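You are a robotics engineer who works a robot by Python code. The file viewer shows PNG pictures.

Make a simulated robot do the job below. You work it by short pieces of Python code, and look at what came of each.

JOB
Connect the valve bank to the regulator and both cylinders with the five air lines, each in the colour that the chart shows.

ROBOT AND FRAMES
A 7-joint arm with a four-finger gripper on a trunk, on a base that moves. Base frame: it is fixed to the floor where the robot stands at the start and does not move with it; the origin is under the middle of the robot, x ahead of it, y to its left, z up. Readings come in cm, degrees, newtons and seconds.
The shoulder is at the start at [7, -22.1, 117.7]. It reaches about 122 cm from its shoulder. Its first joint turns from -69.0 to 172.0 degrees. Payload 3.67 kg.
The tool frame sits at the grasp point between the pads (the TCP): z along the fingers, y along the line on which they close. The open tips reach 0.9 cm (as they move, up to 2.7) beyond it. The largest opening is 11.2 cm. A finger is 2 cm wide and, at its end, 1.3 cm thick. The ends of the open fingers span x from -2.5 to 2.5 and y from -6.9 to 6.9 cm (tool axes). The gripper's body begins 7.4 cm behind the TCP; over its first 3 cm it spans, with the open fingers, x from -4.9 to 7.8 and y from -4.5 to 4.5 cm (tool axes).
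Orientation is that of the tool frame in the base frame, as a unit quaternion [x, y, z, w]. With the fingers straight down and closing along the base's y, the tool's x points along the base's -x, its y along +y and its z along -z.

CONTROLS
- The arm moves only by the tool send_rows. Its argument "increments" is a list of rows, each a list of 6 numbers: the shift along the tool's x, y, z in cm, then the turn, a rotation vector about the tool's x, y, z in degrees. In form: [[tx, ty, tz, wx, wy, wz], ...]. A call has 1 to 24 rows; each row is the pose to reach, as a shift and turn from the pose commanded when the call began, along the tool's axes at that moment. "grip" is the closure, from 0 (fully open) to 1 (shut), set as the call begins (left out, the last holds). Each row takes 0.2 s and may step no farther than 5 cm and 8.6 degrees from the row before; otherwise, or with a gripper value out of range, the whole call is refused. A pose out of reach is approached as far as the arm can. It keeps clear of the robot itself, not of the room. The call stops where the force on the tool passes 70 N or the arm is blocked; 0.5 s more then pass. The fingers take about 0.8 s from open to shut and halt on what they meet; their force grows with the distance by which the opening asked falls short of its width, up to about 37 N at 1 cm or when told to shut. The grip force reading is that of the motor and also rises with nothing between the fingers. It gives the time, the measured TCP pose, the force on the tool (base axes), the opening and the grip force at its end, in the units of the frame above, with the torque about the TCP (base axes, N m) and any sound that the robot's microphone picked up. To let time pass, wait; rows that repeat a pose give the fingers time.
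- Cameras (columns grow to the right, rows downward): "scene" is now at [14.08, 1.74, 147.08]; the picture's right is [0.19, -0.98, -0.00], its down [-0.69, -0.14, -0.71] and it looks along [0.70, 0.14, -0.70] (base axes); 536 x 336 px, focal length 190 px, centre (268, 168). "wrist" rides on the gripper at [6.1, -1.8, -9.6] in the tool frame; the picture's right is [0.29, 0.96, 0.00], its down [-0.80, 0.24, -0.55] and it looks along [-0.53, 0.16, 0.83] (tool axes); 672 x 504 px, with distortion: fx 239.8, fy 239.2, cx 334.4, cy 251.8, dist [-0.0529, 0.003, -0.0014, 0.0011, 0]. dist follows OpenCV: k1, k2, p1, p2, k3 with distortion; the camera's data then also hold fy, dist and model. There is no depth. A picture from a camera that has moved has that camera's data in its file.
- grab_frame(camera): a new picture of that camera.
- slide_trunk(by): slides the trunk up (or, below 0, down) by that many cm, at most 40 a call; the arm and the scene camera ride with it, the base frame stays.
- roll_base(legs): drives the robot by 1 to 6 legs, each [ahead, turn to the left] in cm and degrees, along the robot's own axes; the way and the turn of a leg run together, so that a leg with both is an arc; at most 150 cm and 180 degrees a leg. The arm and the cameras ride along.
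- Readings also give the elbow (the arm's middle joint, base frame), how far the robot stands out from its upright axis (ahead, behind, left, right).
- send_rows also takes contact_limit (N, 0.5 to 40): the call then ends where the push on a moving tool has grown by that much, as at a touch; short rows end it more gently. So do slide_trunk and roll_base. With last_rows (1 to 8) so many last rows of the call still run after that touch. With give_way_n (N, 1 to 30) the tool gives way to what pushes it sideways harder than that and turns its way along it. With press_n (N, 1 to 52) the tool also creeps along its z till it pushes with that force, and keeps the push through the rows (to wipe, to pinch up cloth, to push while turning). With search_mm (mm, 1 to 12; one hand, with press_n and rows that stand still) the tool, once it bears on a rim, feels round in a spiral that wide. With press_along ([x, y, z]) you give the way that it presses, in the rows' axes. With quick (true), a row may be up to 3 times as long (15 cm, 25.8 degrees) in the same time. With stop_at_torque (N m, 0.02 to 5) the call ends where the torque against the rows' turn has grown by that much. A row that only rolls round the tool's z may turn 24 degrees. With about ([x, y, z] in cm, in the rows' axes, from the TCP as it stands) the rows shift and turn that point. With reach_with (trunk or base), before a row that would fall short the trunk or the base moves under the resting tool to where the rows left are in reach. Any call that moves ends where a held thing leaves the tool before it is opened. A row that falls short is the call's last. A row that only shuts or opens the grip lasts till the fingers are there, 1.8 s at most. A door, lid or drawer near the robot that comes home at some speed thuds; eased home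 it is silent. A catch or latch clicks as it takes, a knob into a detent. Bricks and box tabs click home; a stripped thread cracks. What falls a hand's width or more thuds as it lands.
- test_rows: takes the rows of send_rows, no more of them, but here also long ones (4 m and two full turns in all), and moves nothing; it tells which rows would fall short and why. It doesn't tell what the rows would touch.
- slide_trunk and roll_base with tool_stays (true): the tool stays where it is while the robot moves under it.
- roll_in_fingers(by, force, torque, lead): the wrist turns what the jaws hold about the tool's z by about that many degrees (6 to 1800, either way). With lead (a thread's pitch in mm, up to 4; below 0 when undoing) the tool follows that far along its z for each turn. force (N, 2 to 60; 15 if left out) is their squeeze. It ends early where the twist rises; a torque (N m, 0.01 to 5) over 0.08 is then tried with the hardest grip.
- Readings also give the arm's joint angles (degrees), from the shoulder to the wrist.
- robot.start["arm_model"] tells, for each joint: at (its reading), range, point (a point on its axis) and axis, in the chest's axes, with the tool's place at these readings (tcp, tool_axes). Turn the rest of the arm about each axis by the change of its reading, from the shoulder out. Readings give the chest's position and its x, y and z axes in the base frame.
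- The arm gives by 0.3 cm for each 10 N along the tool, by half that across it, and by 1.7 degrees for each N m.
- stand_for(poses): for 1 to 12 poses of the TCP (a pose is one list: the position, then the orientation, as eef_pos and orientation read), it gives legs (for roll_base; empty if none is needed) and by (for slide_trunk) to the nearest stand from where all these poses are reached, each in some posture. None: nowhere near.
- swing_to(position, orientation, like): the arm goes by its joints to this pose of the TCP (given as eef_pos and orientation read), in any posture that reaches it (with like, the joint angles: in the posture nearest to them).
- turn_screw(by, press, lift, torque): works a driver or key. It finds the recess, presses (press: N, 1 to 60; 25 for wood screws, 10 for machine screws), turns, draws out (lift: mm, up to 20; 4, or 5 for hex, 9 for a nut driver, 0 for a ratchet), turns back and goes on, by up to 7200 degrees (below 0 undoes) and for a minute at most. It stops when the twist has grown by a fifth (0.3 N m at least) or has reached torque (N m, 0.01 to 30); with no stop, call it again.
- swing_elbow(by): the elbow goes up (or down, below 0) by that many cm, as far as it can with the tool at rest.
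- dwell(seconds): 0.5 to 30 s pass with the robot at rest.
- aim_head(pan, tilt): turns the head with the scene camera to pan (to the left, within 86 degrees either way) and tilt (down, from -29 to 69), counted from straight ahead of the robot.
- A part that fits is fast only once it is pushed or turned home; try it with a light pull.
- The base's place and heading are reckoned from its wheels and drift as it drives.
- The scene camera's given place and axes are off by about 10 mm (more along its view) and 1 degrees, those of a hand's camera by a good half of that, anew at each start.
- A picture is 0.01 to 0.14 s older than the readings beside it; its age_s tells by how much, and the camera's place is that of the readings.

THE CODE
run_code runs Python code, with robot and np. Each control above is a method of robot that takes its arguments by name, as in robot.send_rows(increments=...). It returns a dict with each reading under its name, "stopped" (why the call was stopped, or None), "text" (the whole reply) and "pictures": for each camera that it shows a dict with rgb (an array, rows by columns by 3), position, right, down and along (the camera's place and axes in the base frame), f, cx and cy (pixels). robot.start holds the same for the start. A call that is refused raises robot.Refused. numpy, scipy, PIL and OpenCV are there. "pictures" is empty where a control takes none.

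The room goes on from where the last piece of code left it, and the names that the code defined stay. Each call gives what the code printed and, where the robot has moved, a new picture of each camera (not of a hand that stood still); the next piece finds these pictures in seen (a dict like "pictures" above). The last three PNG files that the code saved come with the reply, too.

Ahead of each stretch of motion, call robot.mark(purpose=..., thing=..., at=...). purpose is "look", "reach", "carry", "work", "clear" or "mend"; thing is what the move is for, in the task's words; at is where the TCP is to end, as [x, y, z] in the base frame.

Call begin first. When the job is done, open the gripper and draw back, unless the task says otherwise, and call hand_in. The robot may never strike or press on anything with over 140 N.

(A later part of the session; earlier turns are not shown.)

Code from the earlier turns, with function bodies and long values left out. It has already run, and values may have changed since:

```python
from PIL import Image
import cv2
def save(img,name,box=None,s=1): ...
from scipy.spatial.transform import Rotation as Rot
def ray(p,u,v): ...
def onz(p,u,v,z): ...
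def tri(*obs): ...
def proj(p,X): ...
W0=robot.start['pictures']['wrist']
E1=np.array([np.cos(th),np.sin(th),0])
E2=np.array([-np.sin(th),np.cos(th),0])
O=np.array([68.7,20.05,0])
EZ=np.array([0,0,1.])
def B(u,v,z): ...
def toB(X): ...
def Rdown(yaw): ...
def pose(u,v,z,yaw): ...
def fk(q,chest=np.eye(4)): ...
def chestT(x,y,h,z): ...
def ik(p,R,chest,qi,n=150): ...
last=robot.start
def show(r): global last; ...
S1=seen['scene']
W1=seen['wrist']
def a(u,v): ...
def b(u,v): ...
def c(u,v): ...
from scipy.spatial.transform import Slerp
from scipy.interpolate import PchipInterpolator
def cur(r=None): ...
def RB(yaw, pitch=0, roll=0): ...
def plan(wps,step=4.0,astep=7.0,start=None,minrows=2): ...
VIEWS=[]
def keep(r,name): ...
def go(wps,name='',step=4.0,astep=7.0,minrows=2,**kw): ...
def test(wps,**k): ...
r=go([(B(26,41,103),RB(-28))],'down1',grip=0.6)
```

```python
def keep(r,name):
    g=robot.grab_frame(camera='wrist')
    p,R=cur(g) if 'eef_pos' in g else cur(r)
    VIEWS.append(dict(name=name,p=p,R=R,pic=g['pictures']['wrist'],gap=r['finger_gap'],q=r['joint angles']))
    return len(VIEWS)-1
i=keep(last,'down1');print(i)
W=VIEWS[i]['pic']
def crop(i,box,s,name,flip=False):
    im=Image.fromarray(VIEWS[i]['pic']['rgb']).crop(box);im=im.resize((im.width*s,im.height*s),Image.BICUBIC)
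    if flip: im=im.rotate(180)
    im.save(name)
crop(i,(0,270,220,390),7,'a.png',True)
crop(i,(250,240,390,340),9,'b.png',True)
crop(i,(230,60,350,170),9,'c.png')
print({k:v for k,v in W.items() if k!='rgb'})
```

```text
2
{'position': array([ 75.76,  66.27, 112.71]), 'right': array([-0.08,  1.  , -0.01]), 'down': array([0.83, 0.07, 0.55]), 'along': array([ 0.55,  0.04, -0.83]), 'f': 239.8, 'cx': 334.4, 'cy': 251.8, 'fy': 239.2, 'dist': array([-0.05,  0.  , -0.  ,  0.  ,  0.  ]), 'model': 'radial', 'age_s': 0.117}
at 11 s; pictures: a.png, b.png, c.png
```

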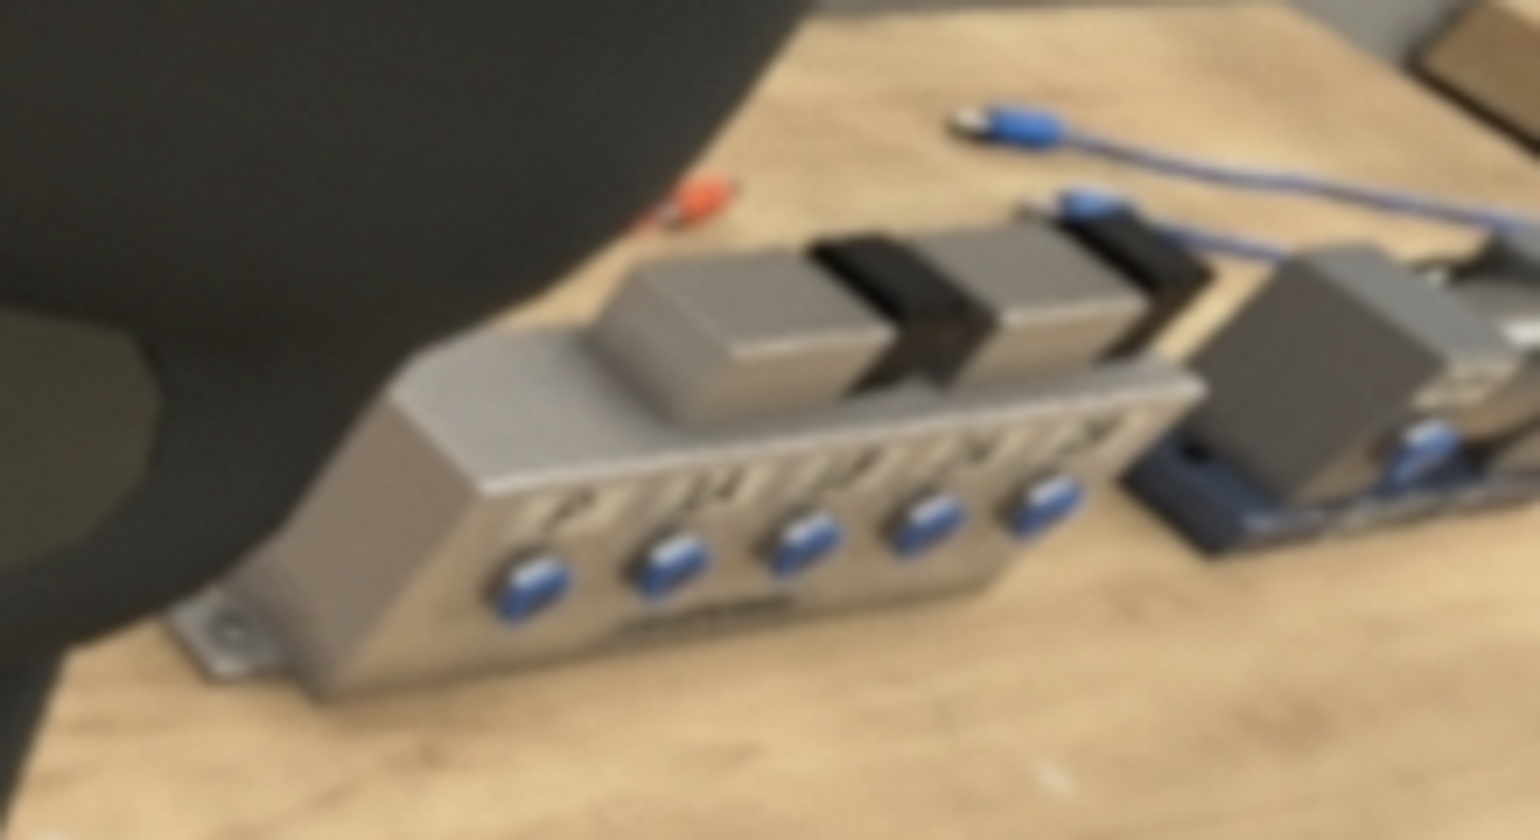

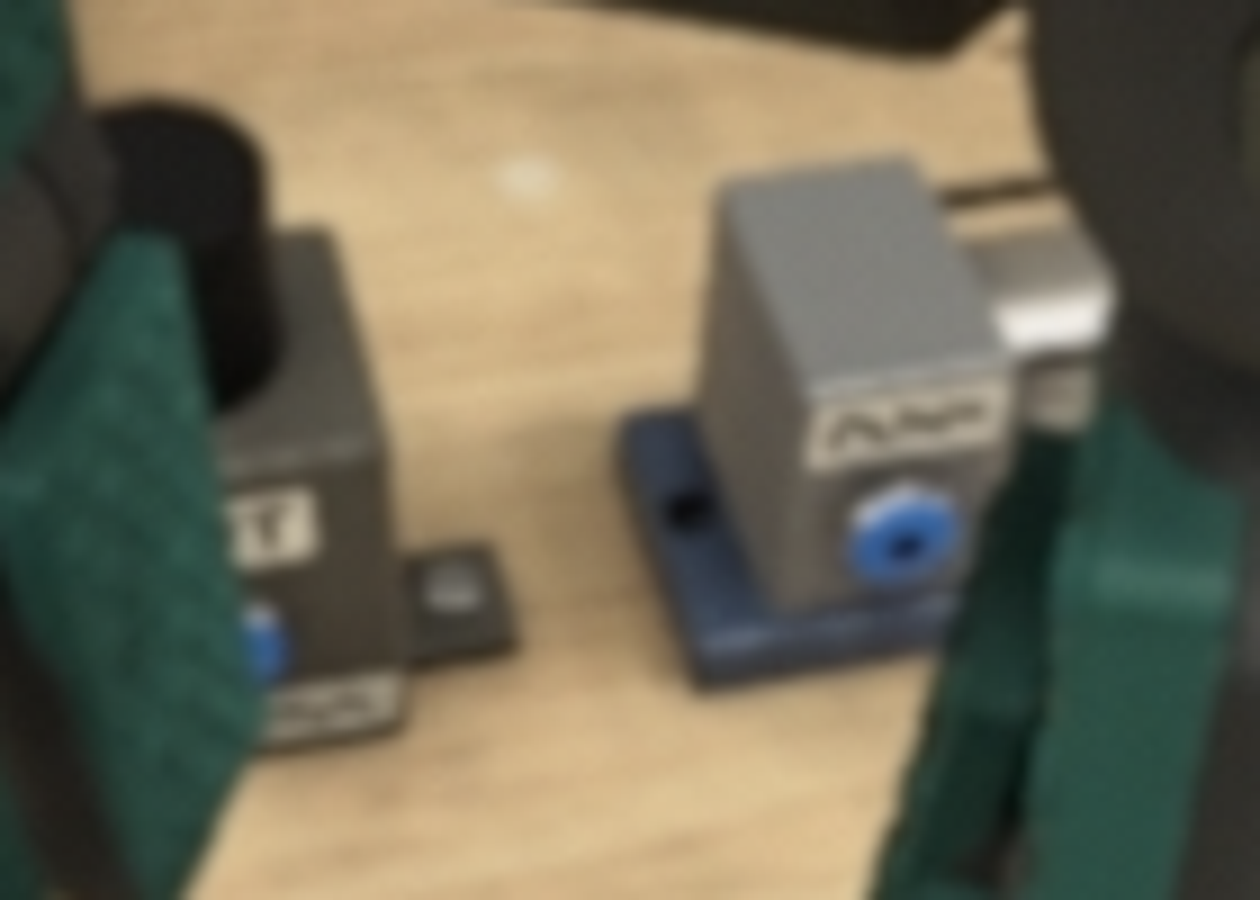

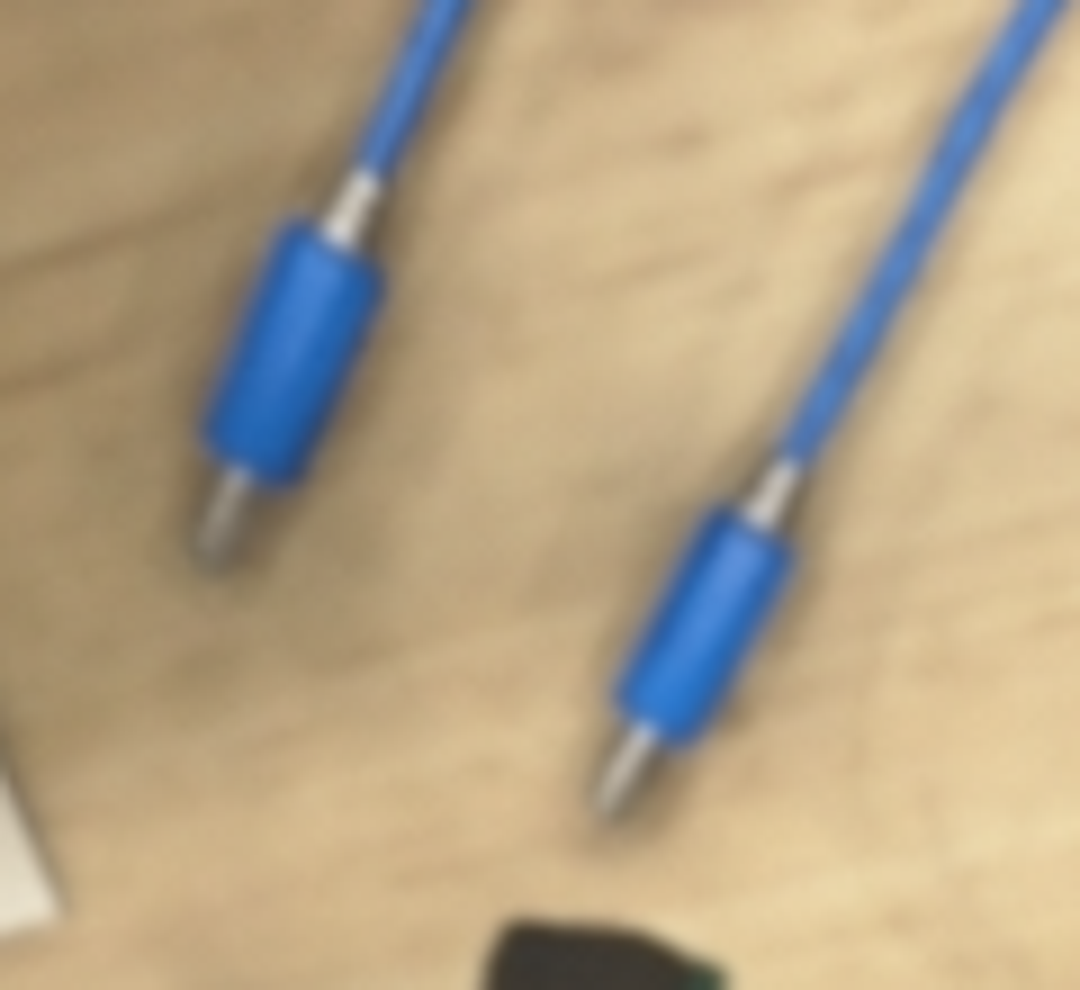

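```python
from scipy.optimize import least_squares
CAL=np.zeros(6)  # camera-frame shift (cm), rotvec (deg)
def cam(i,cal=None):
    cal=CAL if cal is None else cal
    p=VIEWS[i]['pic'] if isinstance(i,(int,np.integer)) else i
    M=np.stack([p['right'],p['down'],p['along']],1);U,_,Vt=np.linalg.svd(M);M=U@Vt
    pos=p['position']+M@cal[:3];M=M@Rot.from_rotvec(np.radians(cal[3:])).as_matrix()
    d=dict(p);d.update(position=pos,right=M[:,0],down=M[:,1],along=M[:,2]);return d
def proj(p,X):
    X=np.atleast_2d(np.array(X,float))-p['position']
    x=X@p['right'];y=X@p['down'];z=X@p['along'];z=np.where(z<1e-3,1e-3,z);x=x/z;y=y/z
    if p.get('dist') is not None:
        k1,k2,p1,p2,k3=p['dist'];r2=x*x+y*y;g=1+k1*r2+k2*r2**2+k3*r2**3
        x,y=x*g+2*p1*x*y+p2*(r2+2*x*x),y*g+p1*(r2+2*y*y)+2*p2*x*y
    return np.stack([x*p['f']+p['cx'],y*p.get('fy',p['f'])+p['cy']],1)
def ortho(p,z,ur,vr,res):
    us=np.arange(ur[1],ur[0],-res);vs=np.arange(vr[1],vr[0],-res)
    V,U=np.meshgrid(vs,us)
    X=O+U[...,None]*E1+V[...,None]*E2+z*EZ
    uv=proj(p,X.reshape(-1,3)).reshape(U.shape+(2,)).astype(np.float32)
    return cv2.remap(p['rgb'],uv[...,0],uv[...,1],cv2.INTER_CUBIC),uv,X
def woodmask(im):
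    h=cv2.cvtColor(cv2.GaussianBlur(im,(0,0),1),cv2.COLOR_RGB2HSV)
    return ((h[...,0]>10)&(h[...,0]<30)&(h[...,1]>45)&(h[...,1]<140)&(h[...,2]>110)).astype(np.uint8)
ZT=80.3
def match(i,j,res=0.12,hw=22,sr=14,thr=0.7,ur=(0,68),vr=(-58,58)):
    A,uvA,X=ortho(cam(i),ZT,ur,vr,res);Bm,uvB,_=ortho(cam(j),ZT,ur,vr,res)
    mA=cv2.erode(woodmask(A),np.ones((2*hw+5,)*2),borderValue=0);mB=cv2.erode(woodmask(Bm),np.ones((2*hw+5,)*2),borderValue=0)
    def hp(x):
        g=np.log(x.astype(np.float32).mean(2)+10);m=woodmask(x).astype(np.float32)
        return (cv2.GaussianBlur(g,(0,0),1.3)-cv2.GaussianBlur(g*m,(0,0),7)/(cv2.GaussianBlur(m,(0,0),7)+1e-3))*m
    a_,b_=hp(A),hp(Bm);out=[]
    for y in range(hw+sr,A.shape[0]-hw-sr,hw):
        for x in range(hw+sr,A.shape[1]-hw-sr,hw):
            if not(mA[y,x] and mB[y,x]): continue
            c=cv2.matchTemplate(b_[y-hw-sr:y+hw+sr+1,x-hw-sr:x+hw+sr+1],a_[y-hw:y+hw+1,x-hw:x+hw+1],cv2.TM_CCOEFF_NORMED)
            k=np.unravel_index(c.argmax(),c.shape)
            if c[k]<thr or min(k)==0 or max(k)==2*sr: continue
            w=c[k[0]-1:k[0]+2,k[1]-1:k[1]+2].astype(float)
            g=np.array([w[2,1]-w[0,1],w[1,2]-w[1,0]])/2;hxy=(w[2,2]+w[0,0]-w[0,2]-w[2,0])/4
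            H=-np.array([[w[2,1]+w[0,1]-2*w[1,1],hxy],[hxy,w[1,2]+w[1,0]-2*w[1,1]]])
            ev=np.linalg.eigvalsh(H)
            if ev[0]<0.008: continue
            d=np.linalg.solve(H,g)
            if np.abs(d).max()>1: continue
            dy,dx=np.array(k)-sr+d
            Xb=X[y,x]-dy*res*E1-dx*res*E2
            out.append(np.r_[uvA[y,x],proj(cam(j),Xb)[0],dy*res,dx*res,toB(X[y,x])[:2],c[k]])
    return np.array(out),A,Bm
m,A_,B_=match(1,2,thr=0.55)
print(len(m));print(m[:,4:])
Image.fromarray(np.r_[A_,B_]).save('a.png')
```

```text
36
[[-1.46  0.24 37.28 37.84  0.92]
 [-1.45  1.57 37.28 14.08  0.96]
 [-1.34  0.15 34.64 40.48  0.92]
 [-1.38  0.27 34.64 37.84  0.92]
 [-1.3   1.46 34.64 16.72  0.95]
 [-1.3   1.59 34.64 14.08  0.95]
 [-1.26 -0.6  32.   53.68  0.86]
 [-1.23  0.29 32.   43.12  0.79]
 [-1.26  0.14 32.   40.48  0.93]
 [-1.24  1.37 32.   19.36  0.92]
 [-1.25  1.48 32.   16.72  0.95]
 [-1.25  1.58 32.   14.08  0.93]
 [-1.18 -0.46 29.36 53.68  0.84]
 [-1.04 -0.68 29.36 51.04  0.62]
 [-1.23  0.04 29.36 43.12  0.78]
 [-1.14  0.17 29.36 40.48  0.84]
 [-1.13  1.25 29.36 22.    0.87]
 [-1.14  1.34 29.36 19.36  0.94]
 [-1.1   1.48 29.36 16.72  0.95]
 [-0.94 -0.63 26.72 53.68  0.82]
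 [-0.91 -0.47 26.72 51.04  0.84]
 [-0.92 -0.24 26.72 48.4   0.89]
 [-0.95 -0.18 26.72 45.76  0.85]
 [-0.98  0.12 26.72 43.12  0.76]
 [-0.8  -0.62 24.08 53.68  0.86]
 [-0.81 -0.46 24.08 51.04  0.84]
 [-0.81 -0.25 24.08 48.4   0.84]
 [-0.85 -0.15 24.08 45.76  0.83]
 [-0.72 -0.62 21.44 53.68  0.89]
 [-0.76 -0.46 21.44 51.04  0.84]
 [-0.74 -0.29 21.44 48.4   0.86]
 [-0.74 -0.18 21.44 45.76  0.87]
 [-0.63 -0.56 18.8  53.68  0.9 ]
 [-0.64 -0.47 18.8  51.04  0.86]
 [-0.65 -0.32 18.8  48.4   0.83]
 [-0.34 -0.53 16.16 51.04  0.94]]
at 11 s; pictures: a.png
```

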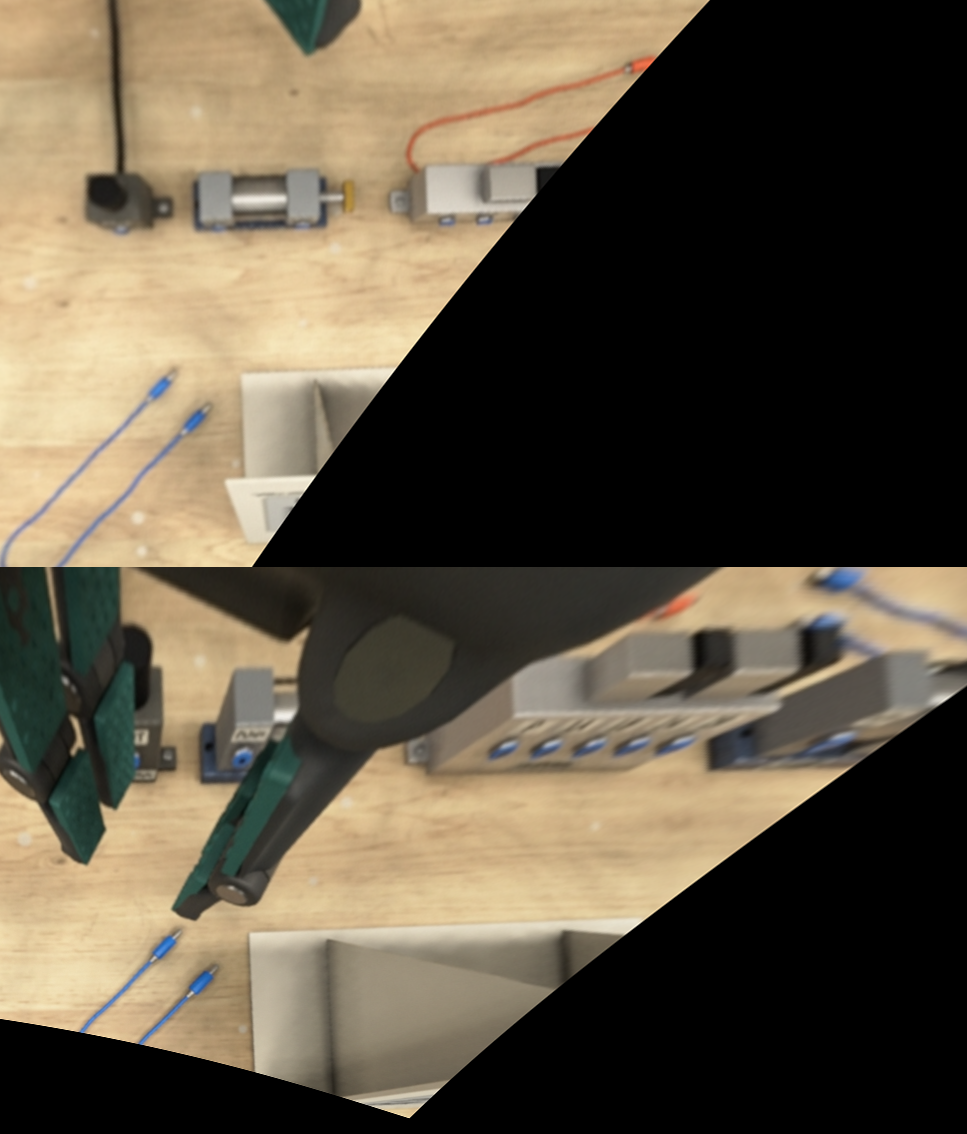

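```python
def rays(p,uv):
    uv=np.atleast_2d(np.array(uv,float))
    K=np.array([[p['f'],0,p['cx']],[0,p['fy'],p['cy']],[0,0,1]])
    xy=cv2.undistortPointsIter(uv[:,None,:],K,np.array(p['dist']),None,None,(3,50,1e-9))[:,0]
    return xy[:,:1]*p['right']+xy[:,1:]*p['down']+p['along']
def onzs(p,uv,z):
    d=rays(p,uv);return p['position']+d*((z-p['position'][2])/d[:,2])[:,None]
MATCH={}
def solve(sp=0.04,sa=0.06,verbose=True):
    global CAL,ZT,DV
    ids=sorted({k for ij in MATCH for k in ij})
    def res(x):
        cal=x[:6];z=x[6];dv={i:x[7+6*n:13+6*n] for n,i in enumerate(ids)}
        cams={i:cam(i,cal+dv[i]) for i in ids};out=[]
        for (i,j),m in MATCH.items():
            X=onzs(cams[j],m[:,2:4],z);e=(proj(cams[i],X)-m[:,:2]).ravel()/0.3
            out.append(np.sign(e)*np.sqrt(2*(np.sqrt(1+e*e)-1)))
        out+= [cal[:3]/0.4,cal[3:]/0.5]+[np.r_[d[:3]/sp,d[3:]/sa] for d in dv.values()]
        return np.concatenate(out)
    s=least_squares(res,np.r_[CAL,ZT,np.zeros(6*len(ids))])
    CAL=s.x[:6];ZT=s.x[6];DV={i:s.x[7+6*n:13+6*n] for n,i in enumerate(ids)}
    sd=np.sqrt(np.diag(np.linalg.inv(s.jac.T@s.jac)))
    n=sum(len(m) for m in MATCH.values())
    print('CAL',CAL.round(3),'ZT',round(ZT,3),'sd',sd[:7].round(3),'n',n,'rms px',round(np.sqrt(np.mean(s.fun[:2*n]**2))*0.3,3))
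    if verbose:
        for i in ids: print('  ',i,DV[i].round(2))
m=m[m[:,8]>0.75]
MATCH[(1,2)]=m;solve()
MATCH[(1,2)]=match(1,2,thr=0.75)[0];solve()
```

```text
CAL [-0.14  0.05  0.03 -0.5   0.15  0.19] ZT 83.448 sd [0.21 0.3  0.36 0.21 0.29 0.41 0.43] n 35 rms px 0.18
   1 [-0.    0.    0.   -0.   -0.03  0.03]
   2 [-0.   -0.   -0.   -0.    0.03 -0.03]
CAL [-0.19  0.04  0.03 -0.49  0.19  0.25] ZT 83.421 sd [0.19 0.26 0.34 0.13 0.27 0.4  0.42] n 36 rms px 0.081
   1 [-0.    0.    0.    0.   -0.03  0.02]
   2 [-0.   -0.   -0.   -0.01  0.03 -0.02]
at 11 s; pictures: none, as the robot has not moved
```

```python
from PIL import ImageDraw
def oview(i,z,uc,vc,h=4,res=0.0125,name='a.png',marks=()):
    im,_,_=ortho(cam(i),z,(uc-h,uc+h),(vc-h,vc+h),res);I=Image.fromarray(im);d=ImageDraw.Draw(I)
    for u in range(int(np.ceil(uc-h)),int(uc+h)+1):
        y=(uc+h-u)/res;d.text((2,y-5),str(u),fill=(255,255,0))
        for v in range(int(np.ceil(vc-h)),int(vc+h)+1):
            x=(vc+h-v)/res;d.line([x-3,y,x+3,y],fill=(255,0,0));d.line([x,y-3,x,y+3],fill=(255,0,0))
    for v in range(int(np.ceil(vc-h)),int(vc+h)+1): d.text(((vc+h-v)/res-5,2),str(v),fill=(255,255,0))
    for m in marks:
        pts=[((vc+h-q[1])/res,(uc+h-q[0])/res) for q in m];d.line(pts,fill=(0,255,0))
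    if name: I.save(name)
    return I
def colmask(im,col):
    f=im.astype(np.float32)+5;R,G,Bl=f[...,0],f[...,1],f[...,2]
    if col=='blue': return (Bl-R)/(Bl+R)>0.12
    if col=='orange': return (R-G)/(R+G)>0.24
    return f.mean(2)<95
def sleeve(i,col,uc,vc,yaw,z=None,h=3.5):
    z=z or ZT+0.65;res=0.02
    im,_,X=ortho(cam(i),z,(uc-h,uc+h),(vc-h,vc+h),res);XB=toB(X)[...,:2]
    m=colmask(im,col).astype(np.uint8)
    m=cv2.morphologyEx(m,cv2.MORPH_CLOSE,cv2.getStructuringElement(cv2.MORPH_ELLIPSE,(25,25)))
    m=cv2.morphologyEx(m,cv2.MORPH_OPEN,cv2.getStructuringElement(cv2.MORPH_ELLIPSE,(35,35)))
    n,lab,st,ce=cv2.connectedComponentsWithStats(m)
    k=1+np.argmin(np.linalg.norm(ce[1:]-h/res,axis=1));P=XB[lab==k];c=P.mean(0)
    d=np.linalg.eigh(np.cov(P.T))[1][:,1]
    if d@[np.cos(np.radians(yaw)),np.sin(np.radians(yaw))]<0:d=-d
    for it in range(3):
        nn=np.array([-d[1],d[0]]);s=(P-c)@d;t=(P-c)@nn
        ss=np.arange(-0.8,0.81,0.1);mid=[(t[abs(s-a_)<.05].max()+t[abs(s-a_)<.05].min())/2 for a_ in ss];wid=[np.ptp(t[abs(s-a_)<.05]) for a_ in ss]
        k1,k0=np.polyfit(ss,mid,1);c=c+k0*nn;d=d+k1*nn;d/=np.linalg.norm(d)
    y=np.degrees(np.arctan2(d[1],d[0]))
    print('sleeve',c,'yaw',round(y,1),'len',round(np.ptp(s),2),'wid',round(np.median(wid),2))
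    return c,y
def outline(c,y):
    d=np.array([np.cos(np.radians(y)),np.sin(np.radians(y))]);n=np.array([-d[1],d[0]])
    return [[c+a_*d+b_*n for a_,b_ in [(-1.3,-.6),(1.3,-.6),(1.3,.6),(-1.3,.6),(-1.3,-.6)]],[c-4*d,c-1.3*d],[c+2.6*d,c+4*d]]
c1,y1=sleeve(2,'blue',22,38.2,-42);c2,y2=sleeve(2,'blue',18.3,34.3,-42);sleeve(1,'blue',22,38.2,-42)
oview(2,ZT+.65,20,36.5,6,0.012,marks=outline(c1,y1)+outline(c2,y2))
```

```text
sleeve [22.38 38.69] yaw -43.8 len 2.73 wid 1.18
sleeve [18.62 34.81] yaw -44.3 len 2.77 wid 1.26
sleeve [22.25 38.79] yaw -43.8 len 2.68 wid 1.16
at 11 s; pictures: a.png
```

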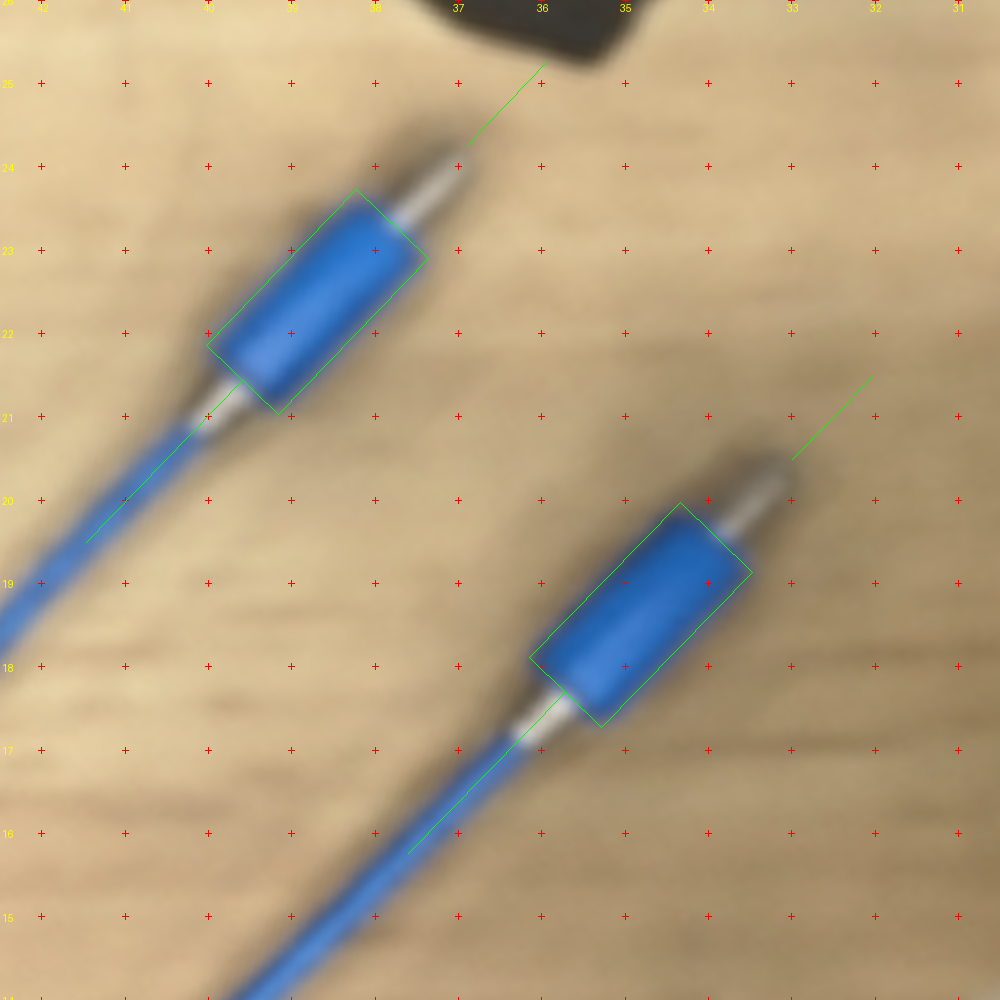

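```python
def graspat(c,y,z,off=1.5):
    d=np.array([np.cos(np.radians(y)),np.sin(np.radians(y))]);t=c-off*d
    return (B(t[0],t[1],z),RB(y))
r=go([graspat(c1,y1,ZT+2.7+3.2)],'pre1',step=3,grip=0.73)
i=len(VIEWS)-1
crop(i,(200,100,470,380),4,'a.png')
```

```text
t 12.2 stop None B [21.16 39.72 89.37] F [-0.1, -0.6, -0.4] T [-0.01, 0.03, 0.01] gap 3.05 gf 0.0 q [121.5, -19.1, 5.4, 110.7, 31.1, -10.2, 68.4] elbow [ 11.35  32.93 158.11] chestz 135.58
["joints allow a turn about the tool's z of: [30.0, -330.0]"]
  rows 6 err [-0.12 -0.05  0.05] [-0.33  0.08 -0.06] view 3
at 12 s; pictures: scene, wrist, a.png
```

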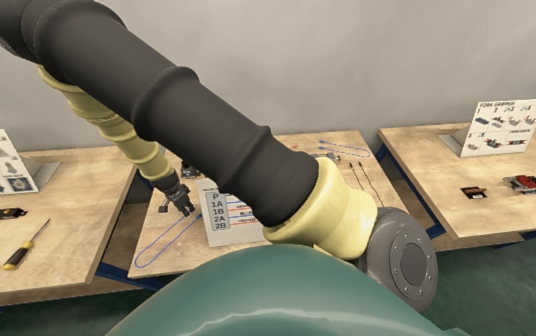

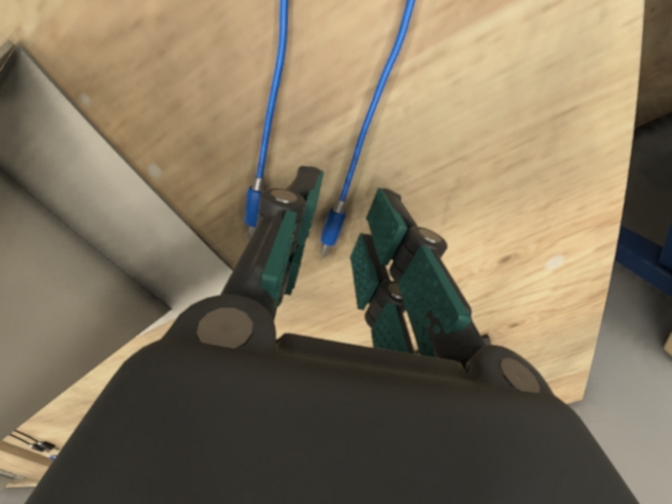

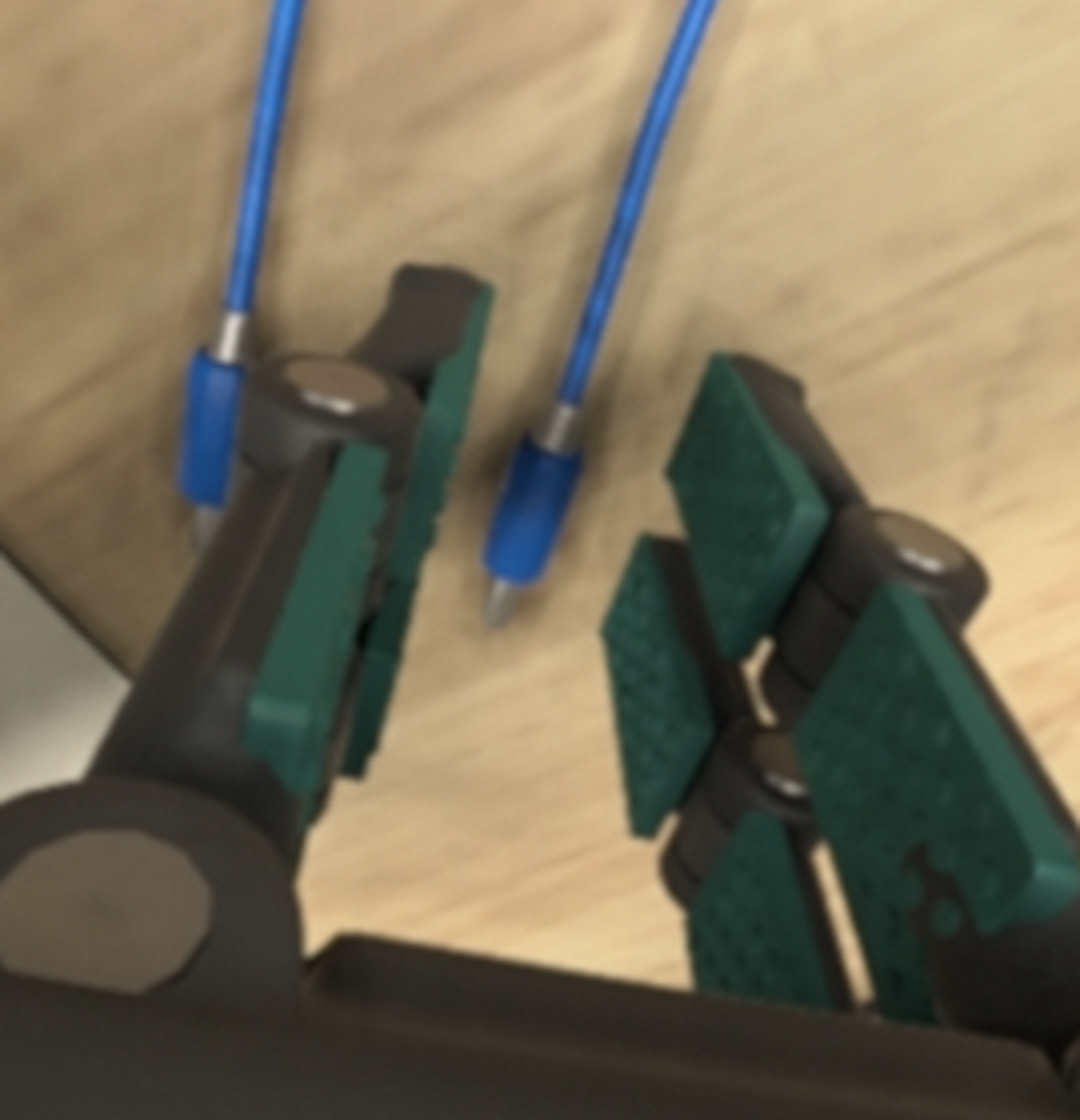

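```python
def addm(i,j,**k):
    m=match(i,j,**k)[0]
    if len(m)>=4: MATCH[(i,j)]=m
    print((i,j),len(m))
addm(2,3,thr=0.8,res=0.08,ur=(0,45),vr=(10,58));addm(1,3,thr=0.8)
solve()
def cam_in_tool(i):
    V=VIEWS[i];c=cam(i);Ri=V['R'].inv();d=dict(c)
    d.update(position=Ri.apply(c['position']-V['p']),right=Ri.apply(c['right']),down=Ri.apply(c['down']),along=Ri.apply(c['along']));return d
CT=cam_in_tool(3);print(CT['position'],CT['right'],CT['down'],CT['along'])
def ony(p,u,v,y):
    o,d=ray(p,u,v);return o+d*(y-o[1])/d[1]
def f(u,v): return (200+u/4-.5,100+v/4-.5)
for n,uv in [('R rear tip +x',(716,353)),('R rear tip -x',(667,470)),('R front tip +x',(642,538)),('R front tip -x',(602,632)),('R rear top +x',(797,520)),('R rear top -x',(725,660)),('R front top -x',(635,835))]:
    print(n,ony(CT,*f(*uv),1.525))
o,d=ray(CT,*f(493,290));print('L rear tip +x',o+d*(2.5-o[0])/d[0])
o,d=ray(CT,*f(716,353));print('R rear tip +x',o+d*(2.5-o[0])/d[0])
o,d=ray(CT,*f(362,776));print('L front top -x',o+d*(-2.5-o[0])/d[0])
o,d=ray(CT,*f(635,835));print('R front top -x',o+d*(-2.5-o[0])/d[0])
for i in (1,2,3): c1,y1=sleeve(i,'blue',22.3,38.7,-44)
oview(3,ZT+.6,22,38.5,4,marks=outline(c1,y1))
```

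```text
(2, 3) 43
(1, 3) 14
CAL [-0.23  0.05  0.02 -0.59  0.3   0.05] ZT 83.532 sd [0.14 0.24 0.34 0.1  0.22 0.33 0.4 ] n 93 rms px 0.108
   1 [-0.   -0.01  0.01  0.02 -0.04  0.02]
   2 [ 0.01  0.03 -0.01 -0.01  0.04  0.01]
   3 [-0.01 -0.02  0.   -0.02  0.01 -0.03]
[ 5.99 -2.11 -9.65] [ 0.29  0.96 -0.  ] [-0.79  0.24 -0.56] [-0.54  0.17  0.83]
R rear tip +x [2.48 1.52 3.12]
R rear tip -x [0.62 1.52 3.15]
R front tip +x [-0.49  1.52  2.98]
R front tip -x [-2.34  1.52  3.02]
R rear top +x [ 2.52  1.52 -1.68]
R rear top -x [ 0.78  1.52 -1.68]
R front top -x [-1.96  1.52 -1.7 ]
L rear tip +x [ 2.5  -1.63  2.83]
R rear tip +x [2.5  1.5  3.04]
L front top -x [-2.5  -1.77 -1.14]
R front top -x [-2.5   1.77 -1.16]
sleeve [22.33 38.78] yaw -43.7 len 2.66 wid 1.15
sleeve [22.42 38.66] yaw -43.5 len 2.73 wid 1.18
sleeve [22.57 38.57] yaw -43.6 len 2.76 wid 1.17
at 12 s; pictures: a.png
```

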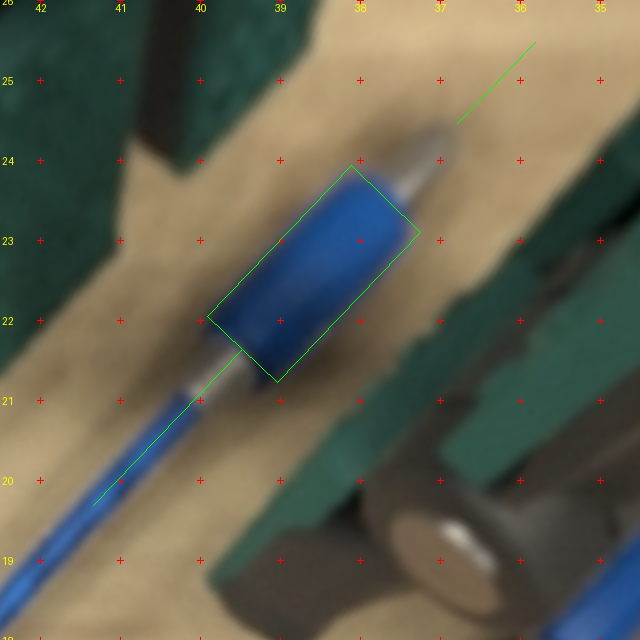

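```python
def rowsto(poses,start=None):
    p0,R0=start or cur()
    return [np.r_[R0.inv().apply(p-p0),np.degrees((R0.inv()*R).as_rotvec())].round(3).tolist() for p,R in poses]
c1=np.array([22.47,38.65])
r=show(robot.send_rows(increments=rowsto([graspat(c1,-43.7,z) for z in [88.6,87.8,87.2,87.0]+list(np.arange(86.85,85.8,-0.12))]),contact_limit=3))
i=keep(r,'touch1');crop(i,(200,100,470,380),4,'a.png')
```

```text
t 14.3 stop stopped in row 7: the force on the tool changed by as much as was asked; the commanded pose now lies on the row's line, as far along as the tool got B [21.47 39.61 86.8 ] F [0.0, -0.6, 0.4] T [0.0, -0.03, -0.02] gap 3.05 gf 0.1 q [118.4, -19.1, 4.4, 108.8, 31.0, -9.5, 68.2] elbow [ 12.4   33.26 155.43] chestz 135.58
["joints allow a turn about the tool's z of: [40.0, -330.0]", "stopped in row 7: the force on the tool changed by as much as was asked; the commanded pose now lies on the row's line, as far along as the tool got"]
at 14 s; pictures: scene, wrist, a.png
```

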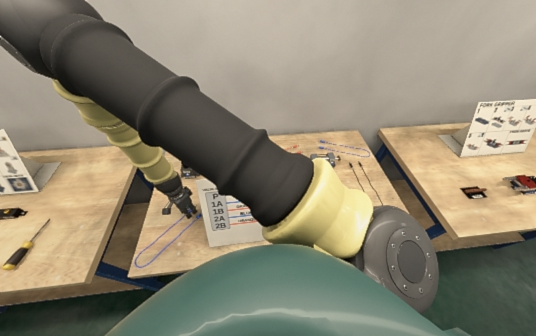

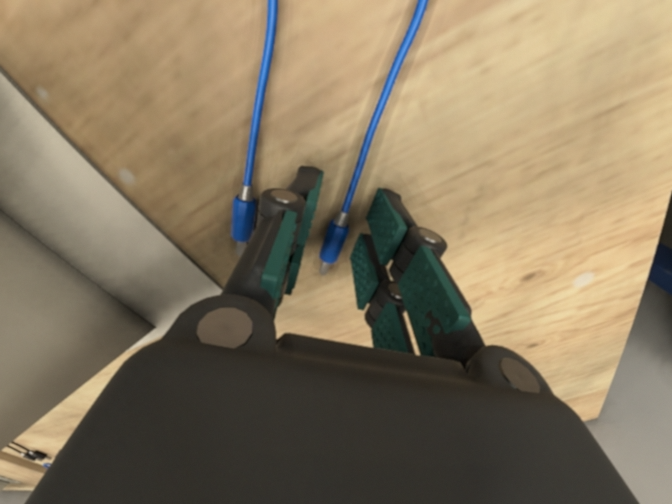

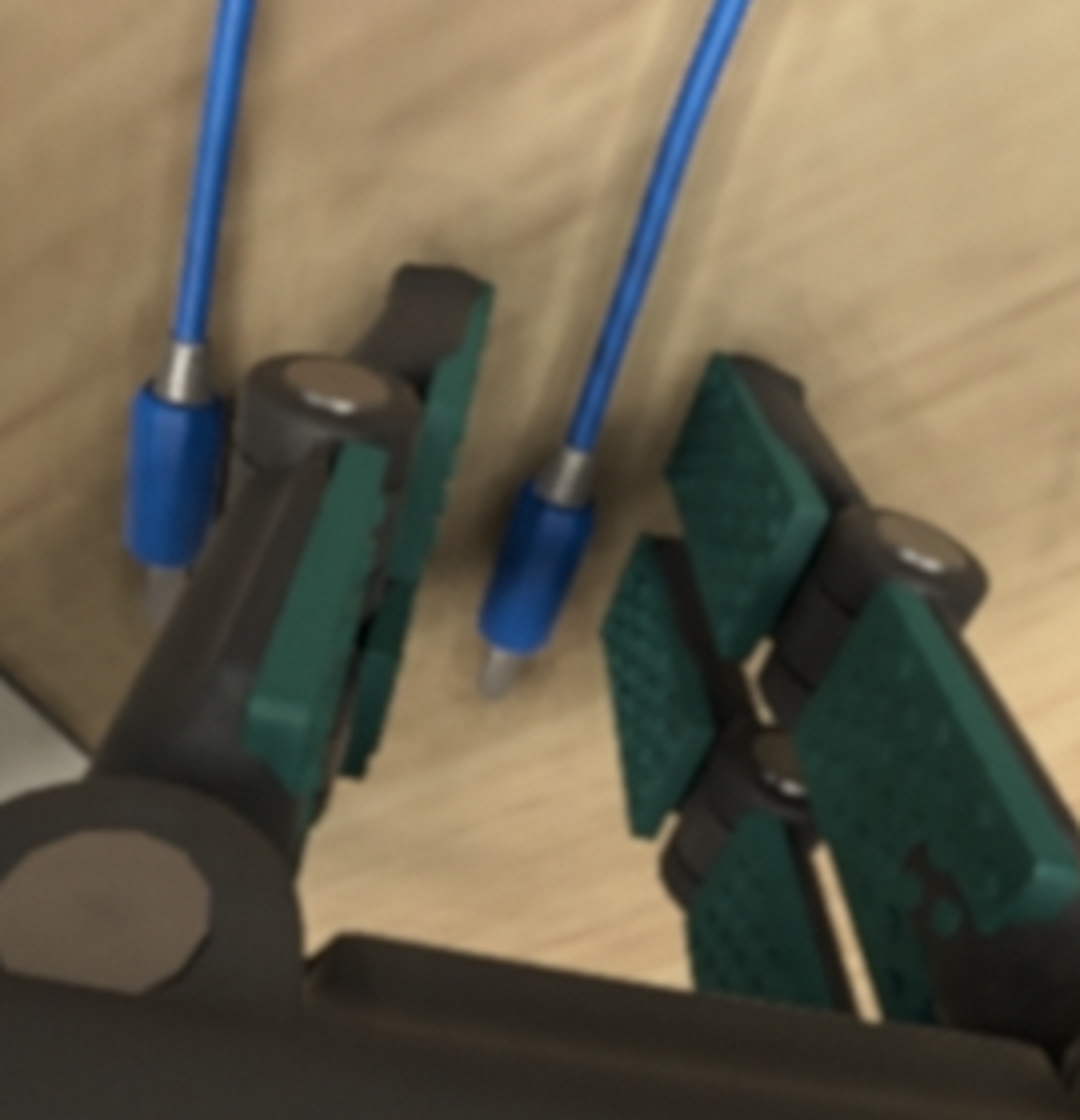

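```python
addm(3,4,thr=0.8,res=0.06,ur=(0,40),vr=(20,58));addm(2,4,thr=0.8,res=0.08,ur=(0,45),vr=(10,58))
solve()
CT=cam_in_tool(4)
for n,uv in [('R rear tip +x',(716,353)),('R rear tip -x',(667,470)),('R front tip +x',(642,538)),('R front tip -x',(602,632))]:
    print(n,ony(CT,*f(*uv),1.525))
for z in (ZT+.6,ZT+.8,ZT+1.0):
    print(z)
    for i in (2,3,4): sleeve(i,'blue',22.3,38.7,-44,z=z)
crop(4,(285,150,405,320),7,'a.png')
```

```text
(3, 4) 124
(2, 4) 37
CAL [-0.27  0.04  0.03 -0.6   0.36 -0.01] ZT 83.523 sd [0.13 0.24 0.34 0.09 0.21 0.31 0.4 ] n 254 rms px 0.115
   1 [-0.   -0.01  0.    0.02 -0.04  0.01]
   2 [ 0.01  0.03 -0.   -0.02  0.05 -0.  ]
   3 [ 0.   -0.01  0.02 -0.03  0.01 -0.06]
   4 [-0.02 -0.02 -0.02  0.02 -0.01  0.04]
R rear tip +x [2.35 1.52 3.31]
R rear tip -x [0.47 1.52 3.3 ]
R front tip +x [-0.64  1.52  3.12]
R front tip -x [-2.5   1.52  3.13]
84.12321521077884
sleeve [22.43 38.62] yaw -43.8 len 2.73 wid 1.18
sleeve [22.58 38.54] yaw -43.3 len 2.79 wid 1.16
sleeve [22.61 38.56] yaw -43.5 len 2.81 wid 1.16
84.32321521077884
sleeve [22.4  38.65] yaw -43.8 len 2.72 wid 1.18
sleeve [22.48 38.58] yaw -43.5 len 2.73 wid 1.15
sleeve [22.5  38.62] yaw -43.5 len 2.77 wid 1.15
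84.52321521077884
sleeve [22.39 38.67] yaw -43.7 len 2.69 wid 1.16
sleeve [22.38 38.64] yaw -43.4 len 2.7 wid 1.13
sleeve [22.39 38.67] yaw -43.6 len 2.73 wid 1.12
at 14 s; pictures: a.png
```

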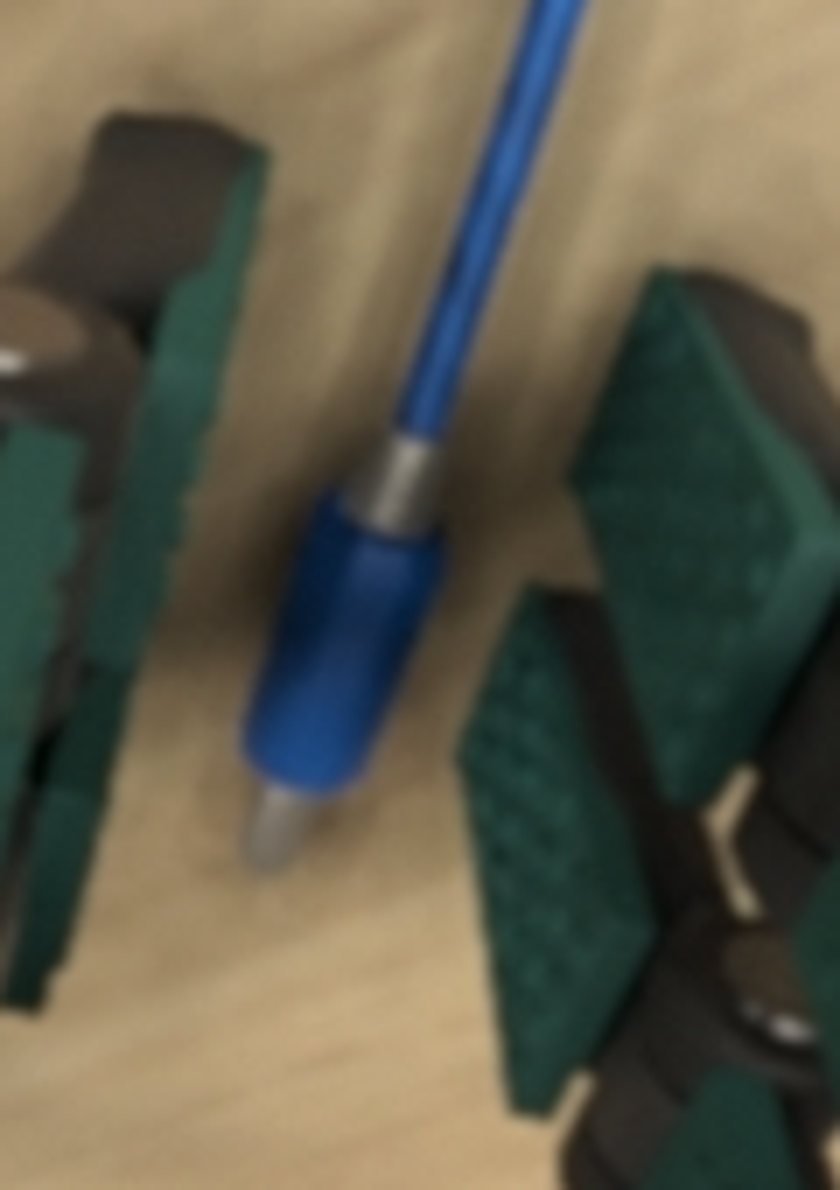

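```python
ZTRUE=84.08
def solve(sp=0.04,sa=0.06,verbose=False):
    global CAL,ZT,DV
    ids=sorted({k for ij in MATCH for k in ij})
    def res(x):
        cal=x[:6];z=x[6];dv={i:x[7+6*n:13+6*n] for n,i in enumerate(ids)}
        cams={i:cam(i,cal+dv[i]) for i in ids};out=[]
        for (i,j),m in MATCH.items():
            X=onzs(cams[j],m[:,2:4],z);e=(proj(cams[i],X)-m[:,:2]).ravel()/0.3
            out.append(np.sign(e)*np.sqrt(2*(np.sqrt(1+e*e)-1)))
        out+= [cal[:3]/0.4,cal[3:]/0.5,[(z-ZTRUE)/0.03]]+[np.r_[d[:3]/sp,d[3:]/sa] for d in dv.values()]
        return np.concatenate(out)
    s=least_squares(res,np.r_[CAL,ZT,np.zeros(6*len(ids))])
    CAL=s.x[:6];ZT=s.x[6];DV={i:s.x[7+6*n:13+6*n] for n,i in enumerate(ids)}
    sd=np.sqrt(np.diag(np.linalg.inv(s.jac.T@s.jac)))
    n=sum(len(m) for m in MATCH.values())
    print('CAL',CAL.round(3),'ZT',round(ZT,3),'sd',sd[:7].round(3),'n',n,'rms px',round(np.sqrt(np.mean(s.fun[:2*n]**2))*0.3,3))
    if verbose:
        for i in ids: print('  ',i,DV[i].round(2))
solve()
CT=cam_in_tool(4);print(CT['position'])
for n,uv in [('R rear tip +x',(716,353)),('R rear tip -x',(667,470)),('R front tip +x',(642,538)),('R front tip -x',(602,632))]:
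    print(n,ony(CT,*f(*uv),1.525))
r=show(robot.send_rows(increments=[[0,0,0,0,0,0]],grip=1))
i=keep(r,'grip1');crop(i,(285,150,405,320),7,'a.png')
```

```text
CAL [-0.26  0.34 -0.43 -0.61  0.36 -0.01] ZT 84.077 sd [0.13 0.1  0.07 0.09 0.21 0.31 0.03] n 254 rms px 0.115
[  5.94  -2.18 -10.17]
R rear tip +x [2.36 1.52 2.74]
R rear tip -x [0.49 1.52 2.74]
R front tip +x [-0.62  1.52  2.55]
R front tip -x [-2.48  1.52  2.56]
t 14.9 stop None B [21.5  39.56 86.7 ] F [-0.4, 0.2, -0.3] T [-0.02, 0.02, -0.01] gap 1.21 gf 36.8 q [118.4, -19.2, 4.4, 108.7, 31.1, -9.6, 68.2] elbow [ 12.38  33.76 156.03] chestz 135.57
['mean force: [-0.01, 0.19, 0.49]', "joints allow a turn about the tool's z of: [40.0, -330.0]"]
at 15 s; pictures: scene, wrist, a.png
```

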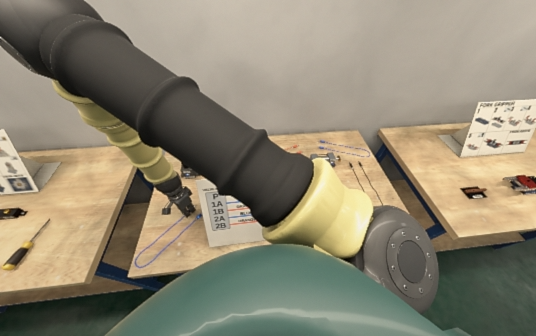

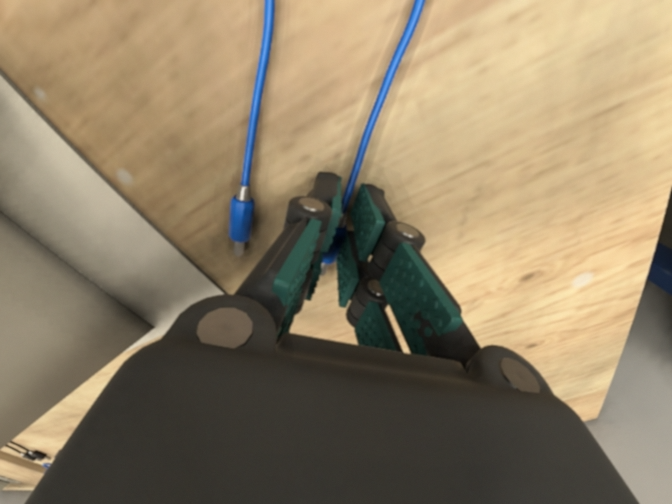

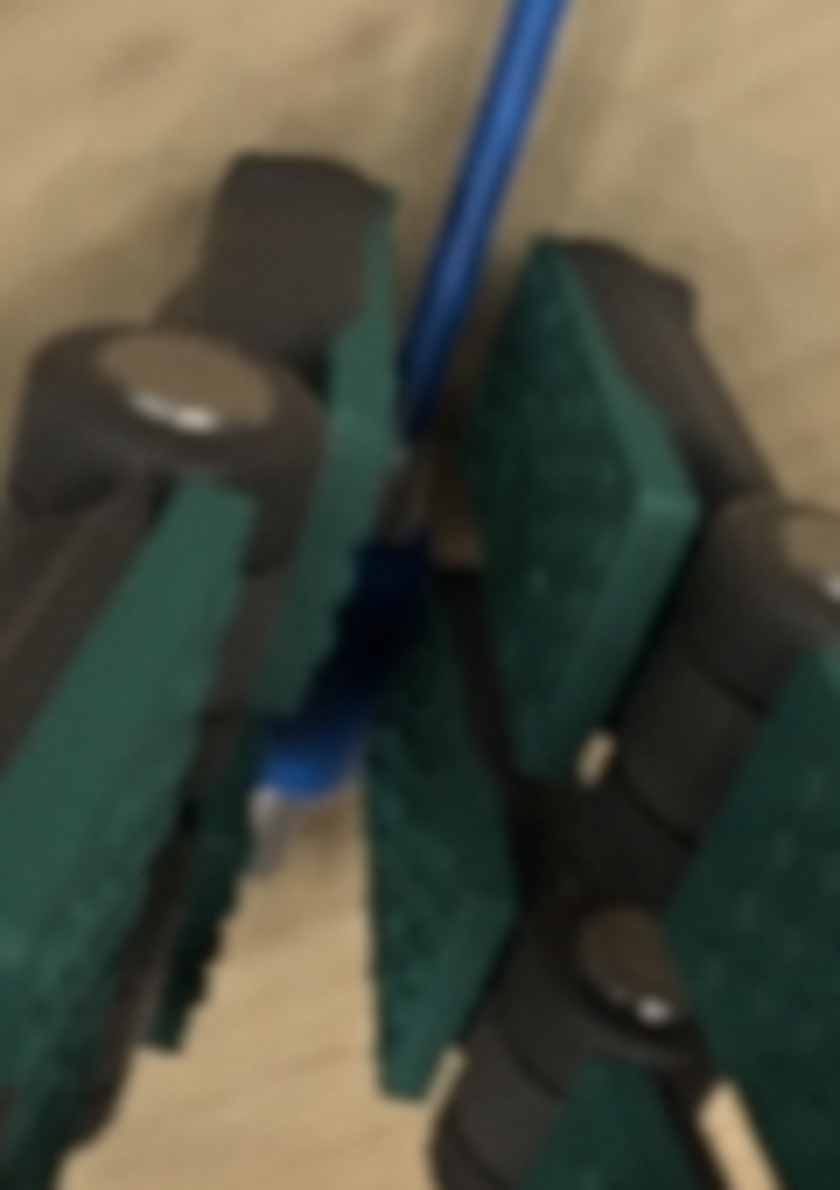

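```python
def blob(i,uv,w=9,col='blue',thr=0.10):
    im=VIEWS[i]['pic']['rgb'];s=8;x0,y0=int(uv[0])-w,int(uv[1])-w
    P=cv2.resize(im[y0:y0+2*w+1,x0:x0+2*w+1],None,fx=s,fy=s,interpolation=cv2.INTER_CUBIC).astype(float)+5
    m=((P[...,2]-P[...,0])/(P[...,2]+P[...,0])>thr).astype(np.uint8)
    cs,_=cv2.findContours(m,cv2.RETR_EXTERNAL,cv2.CHAIN_APPROX_NONE)
    cs=[c for c in cs if len(c)>20]
    c=min(cs,key=lambda c:np.linalg.norm(c[:,0].mean(0)-(w+.5)*s))
    M=cv2.moments(cv2.convexHull(c));return np.array([x0+(M['m10']/M['m00']+.5)/s-.5,y0+(M['m01']/M['m00']+.5)/s-.5])
def fl(box,s,u,v): return (box[2]-u/s-.5,box[3]-v/s-.5)
pc=blob(2,fl((250,240,390,340),9,905,538));print(pc)
X,e=tri((cam(2),*pc),(cam(1),40+831/3-.5,420/3-.5));print('cylL left',toB(X),e)
vb=[blob(2,fl((0,270,220,390),7,*p),7) for p in [(533,592),(672,567),(805,547),(925,526),(1043,507)]]
for k,p in enumerate([(587,108),(539,49)]):
    X,e=tri((cam(2),*vb[k]),(cam(1),*blob(1,(40+p[0]/3,p[1]/3),6,thr=0.03)));print('vb',k,toB(X),e)
for z in (88.6,89.1):
    print(z,[toB(onz(cam(2),*p,z))[:2] for p in vb+[pc]])
bx=(0,270,220,390)
print('bottom edge',toB(onz(cam(2),*fl(bx,7,335,697),ZT)),toB(onz(cam(2),*fl(bx,7,985,588),ZT)))
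oview(1,ZT+1,42,26,12,0.024)
```

```text
[288.92 279.04]
cylL left [40.14 31.67 87.6 ] [0.09 0.09]
vb 0 [40.66  7.29 88.04] [0.03 0.03]
vb 1 [40.79  3.29 88.01] [0.02 0.02]
88.6 [array([40.18,  8.04]), array([40.27,  4.18]), array([40.4 ,  0.15]), array([40.51, -3.72]), array([40.62, -7.64]), array([39.28, 32.01])]
89.1 [array([39.76,  8.74]), array([39.85,  4.96]), array([39.98,  1.  ]), array([40.08, -2.79]), array([40.19, -6.63]), array([38.88, 32.22])]
bottom edge [41.52  9.48 84.08] [ 41.97 -11.85  84.08]
at 15 s; pictures: a.png
```

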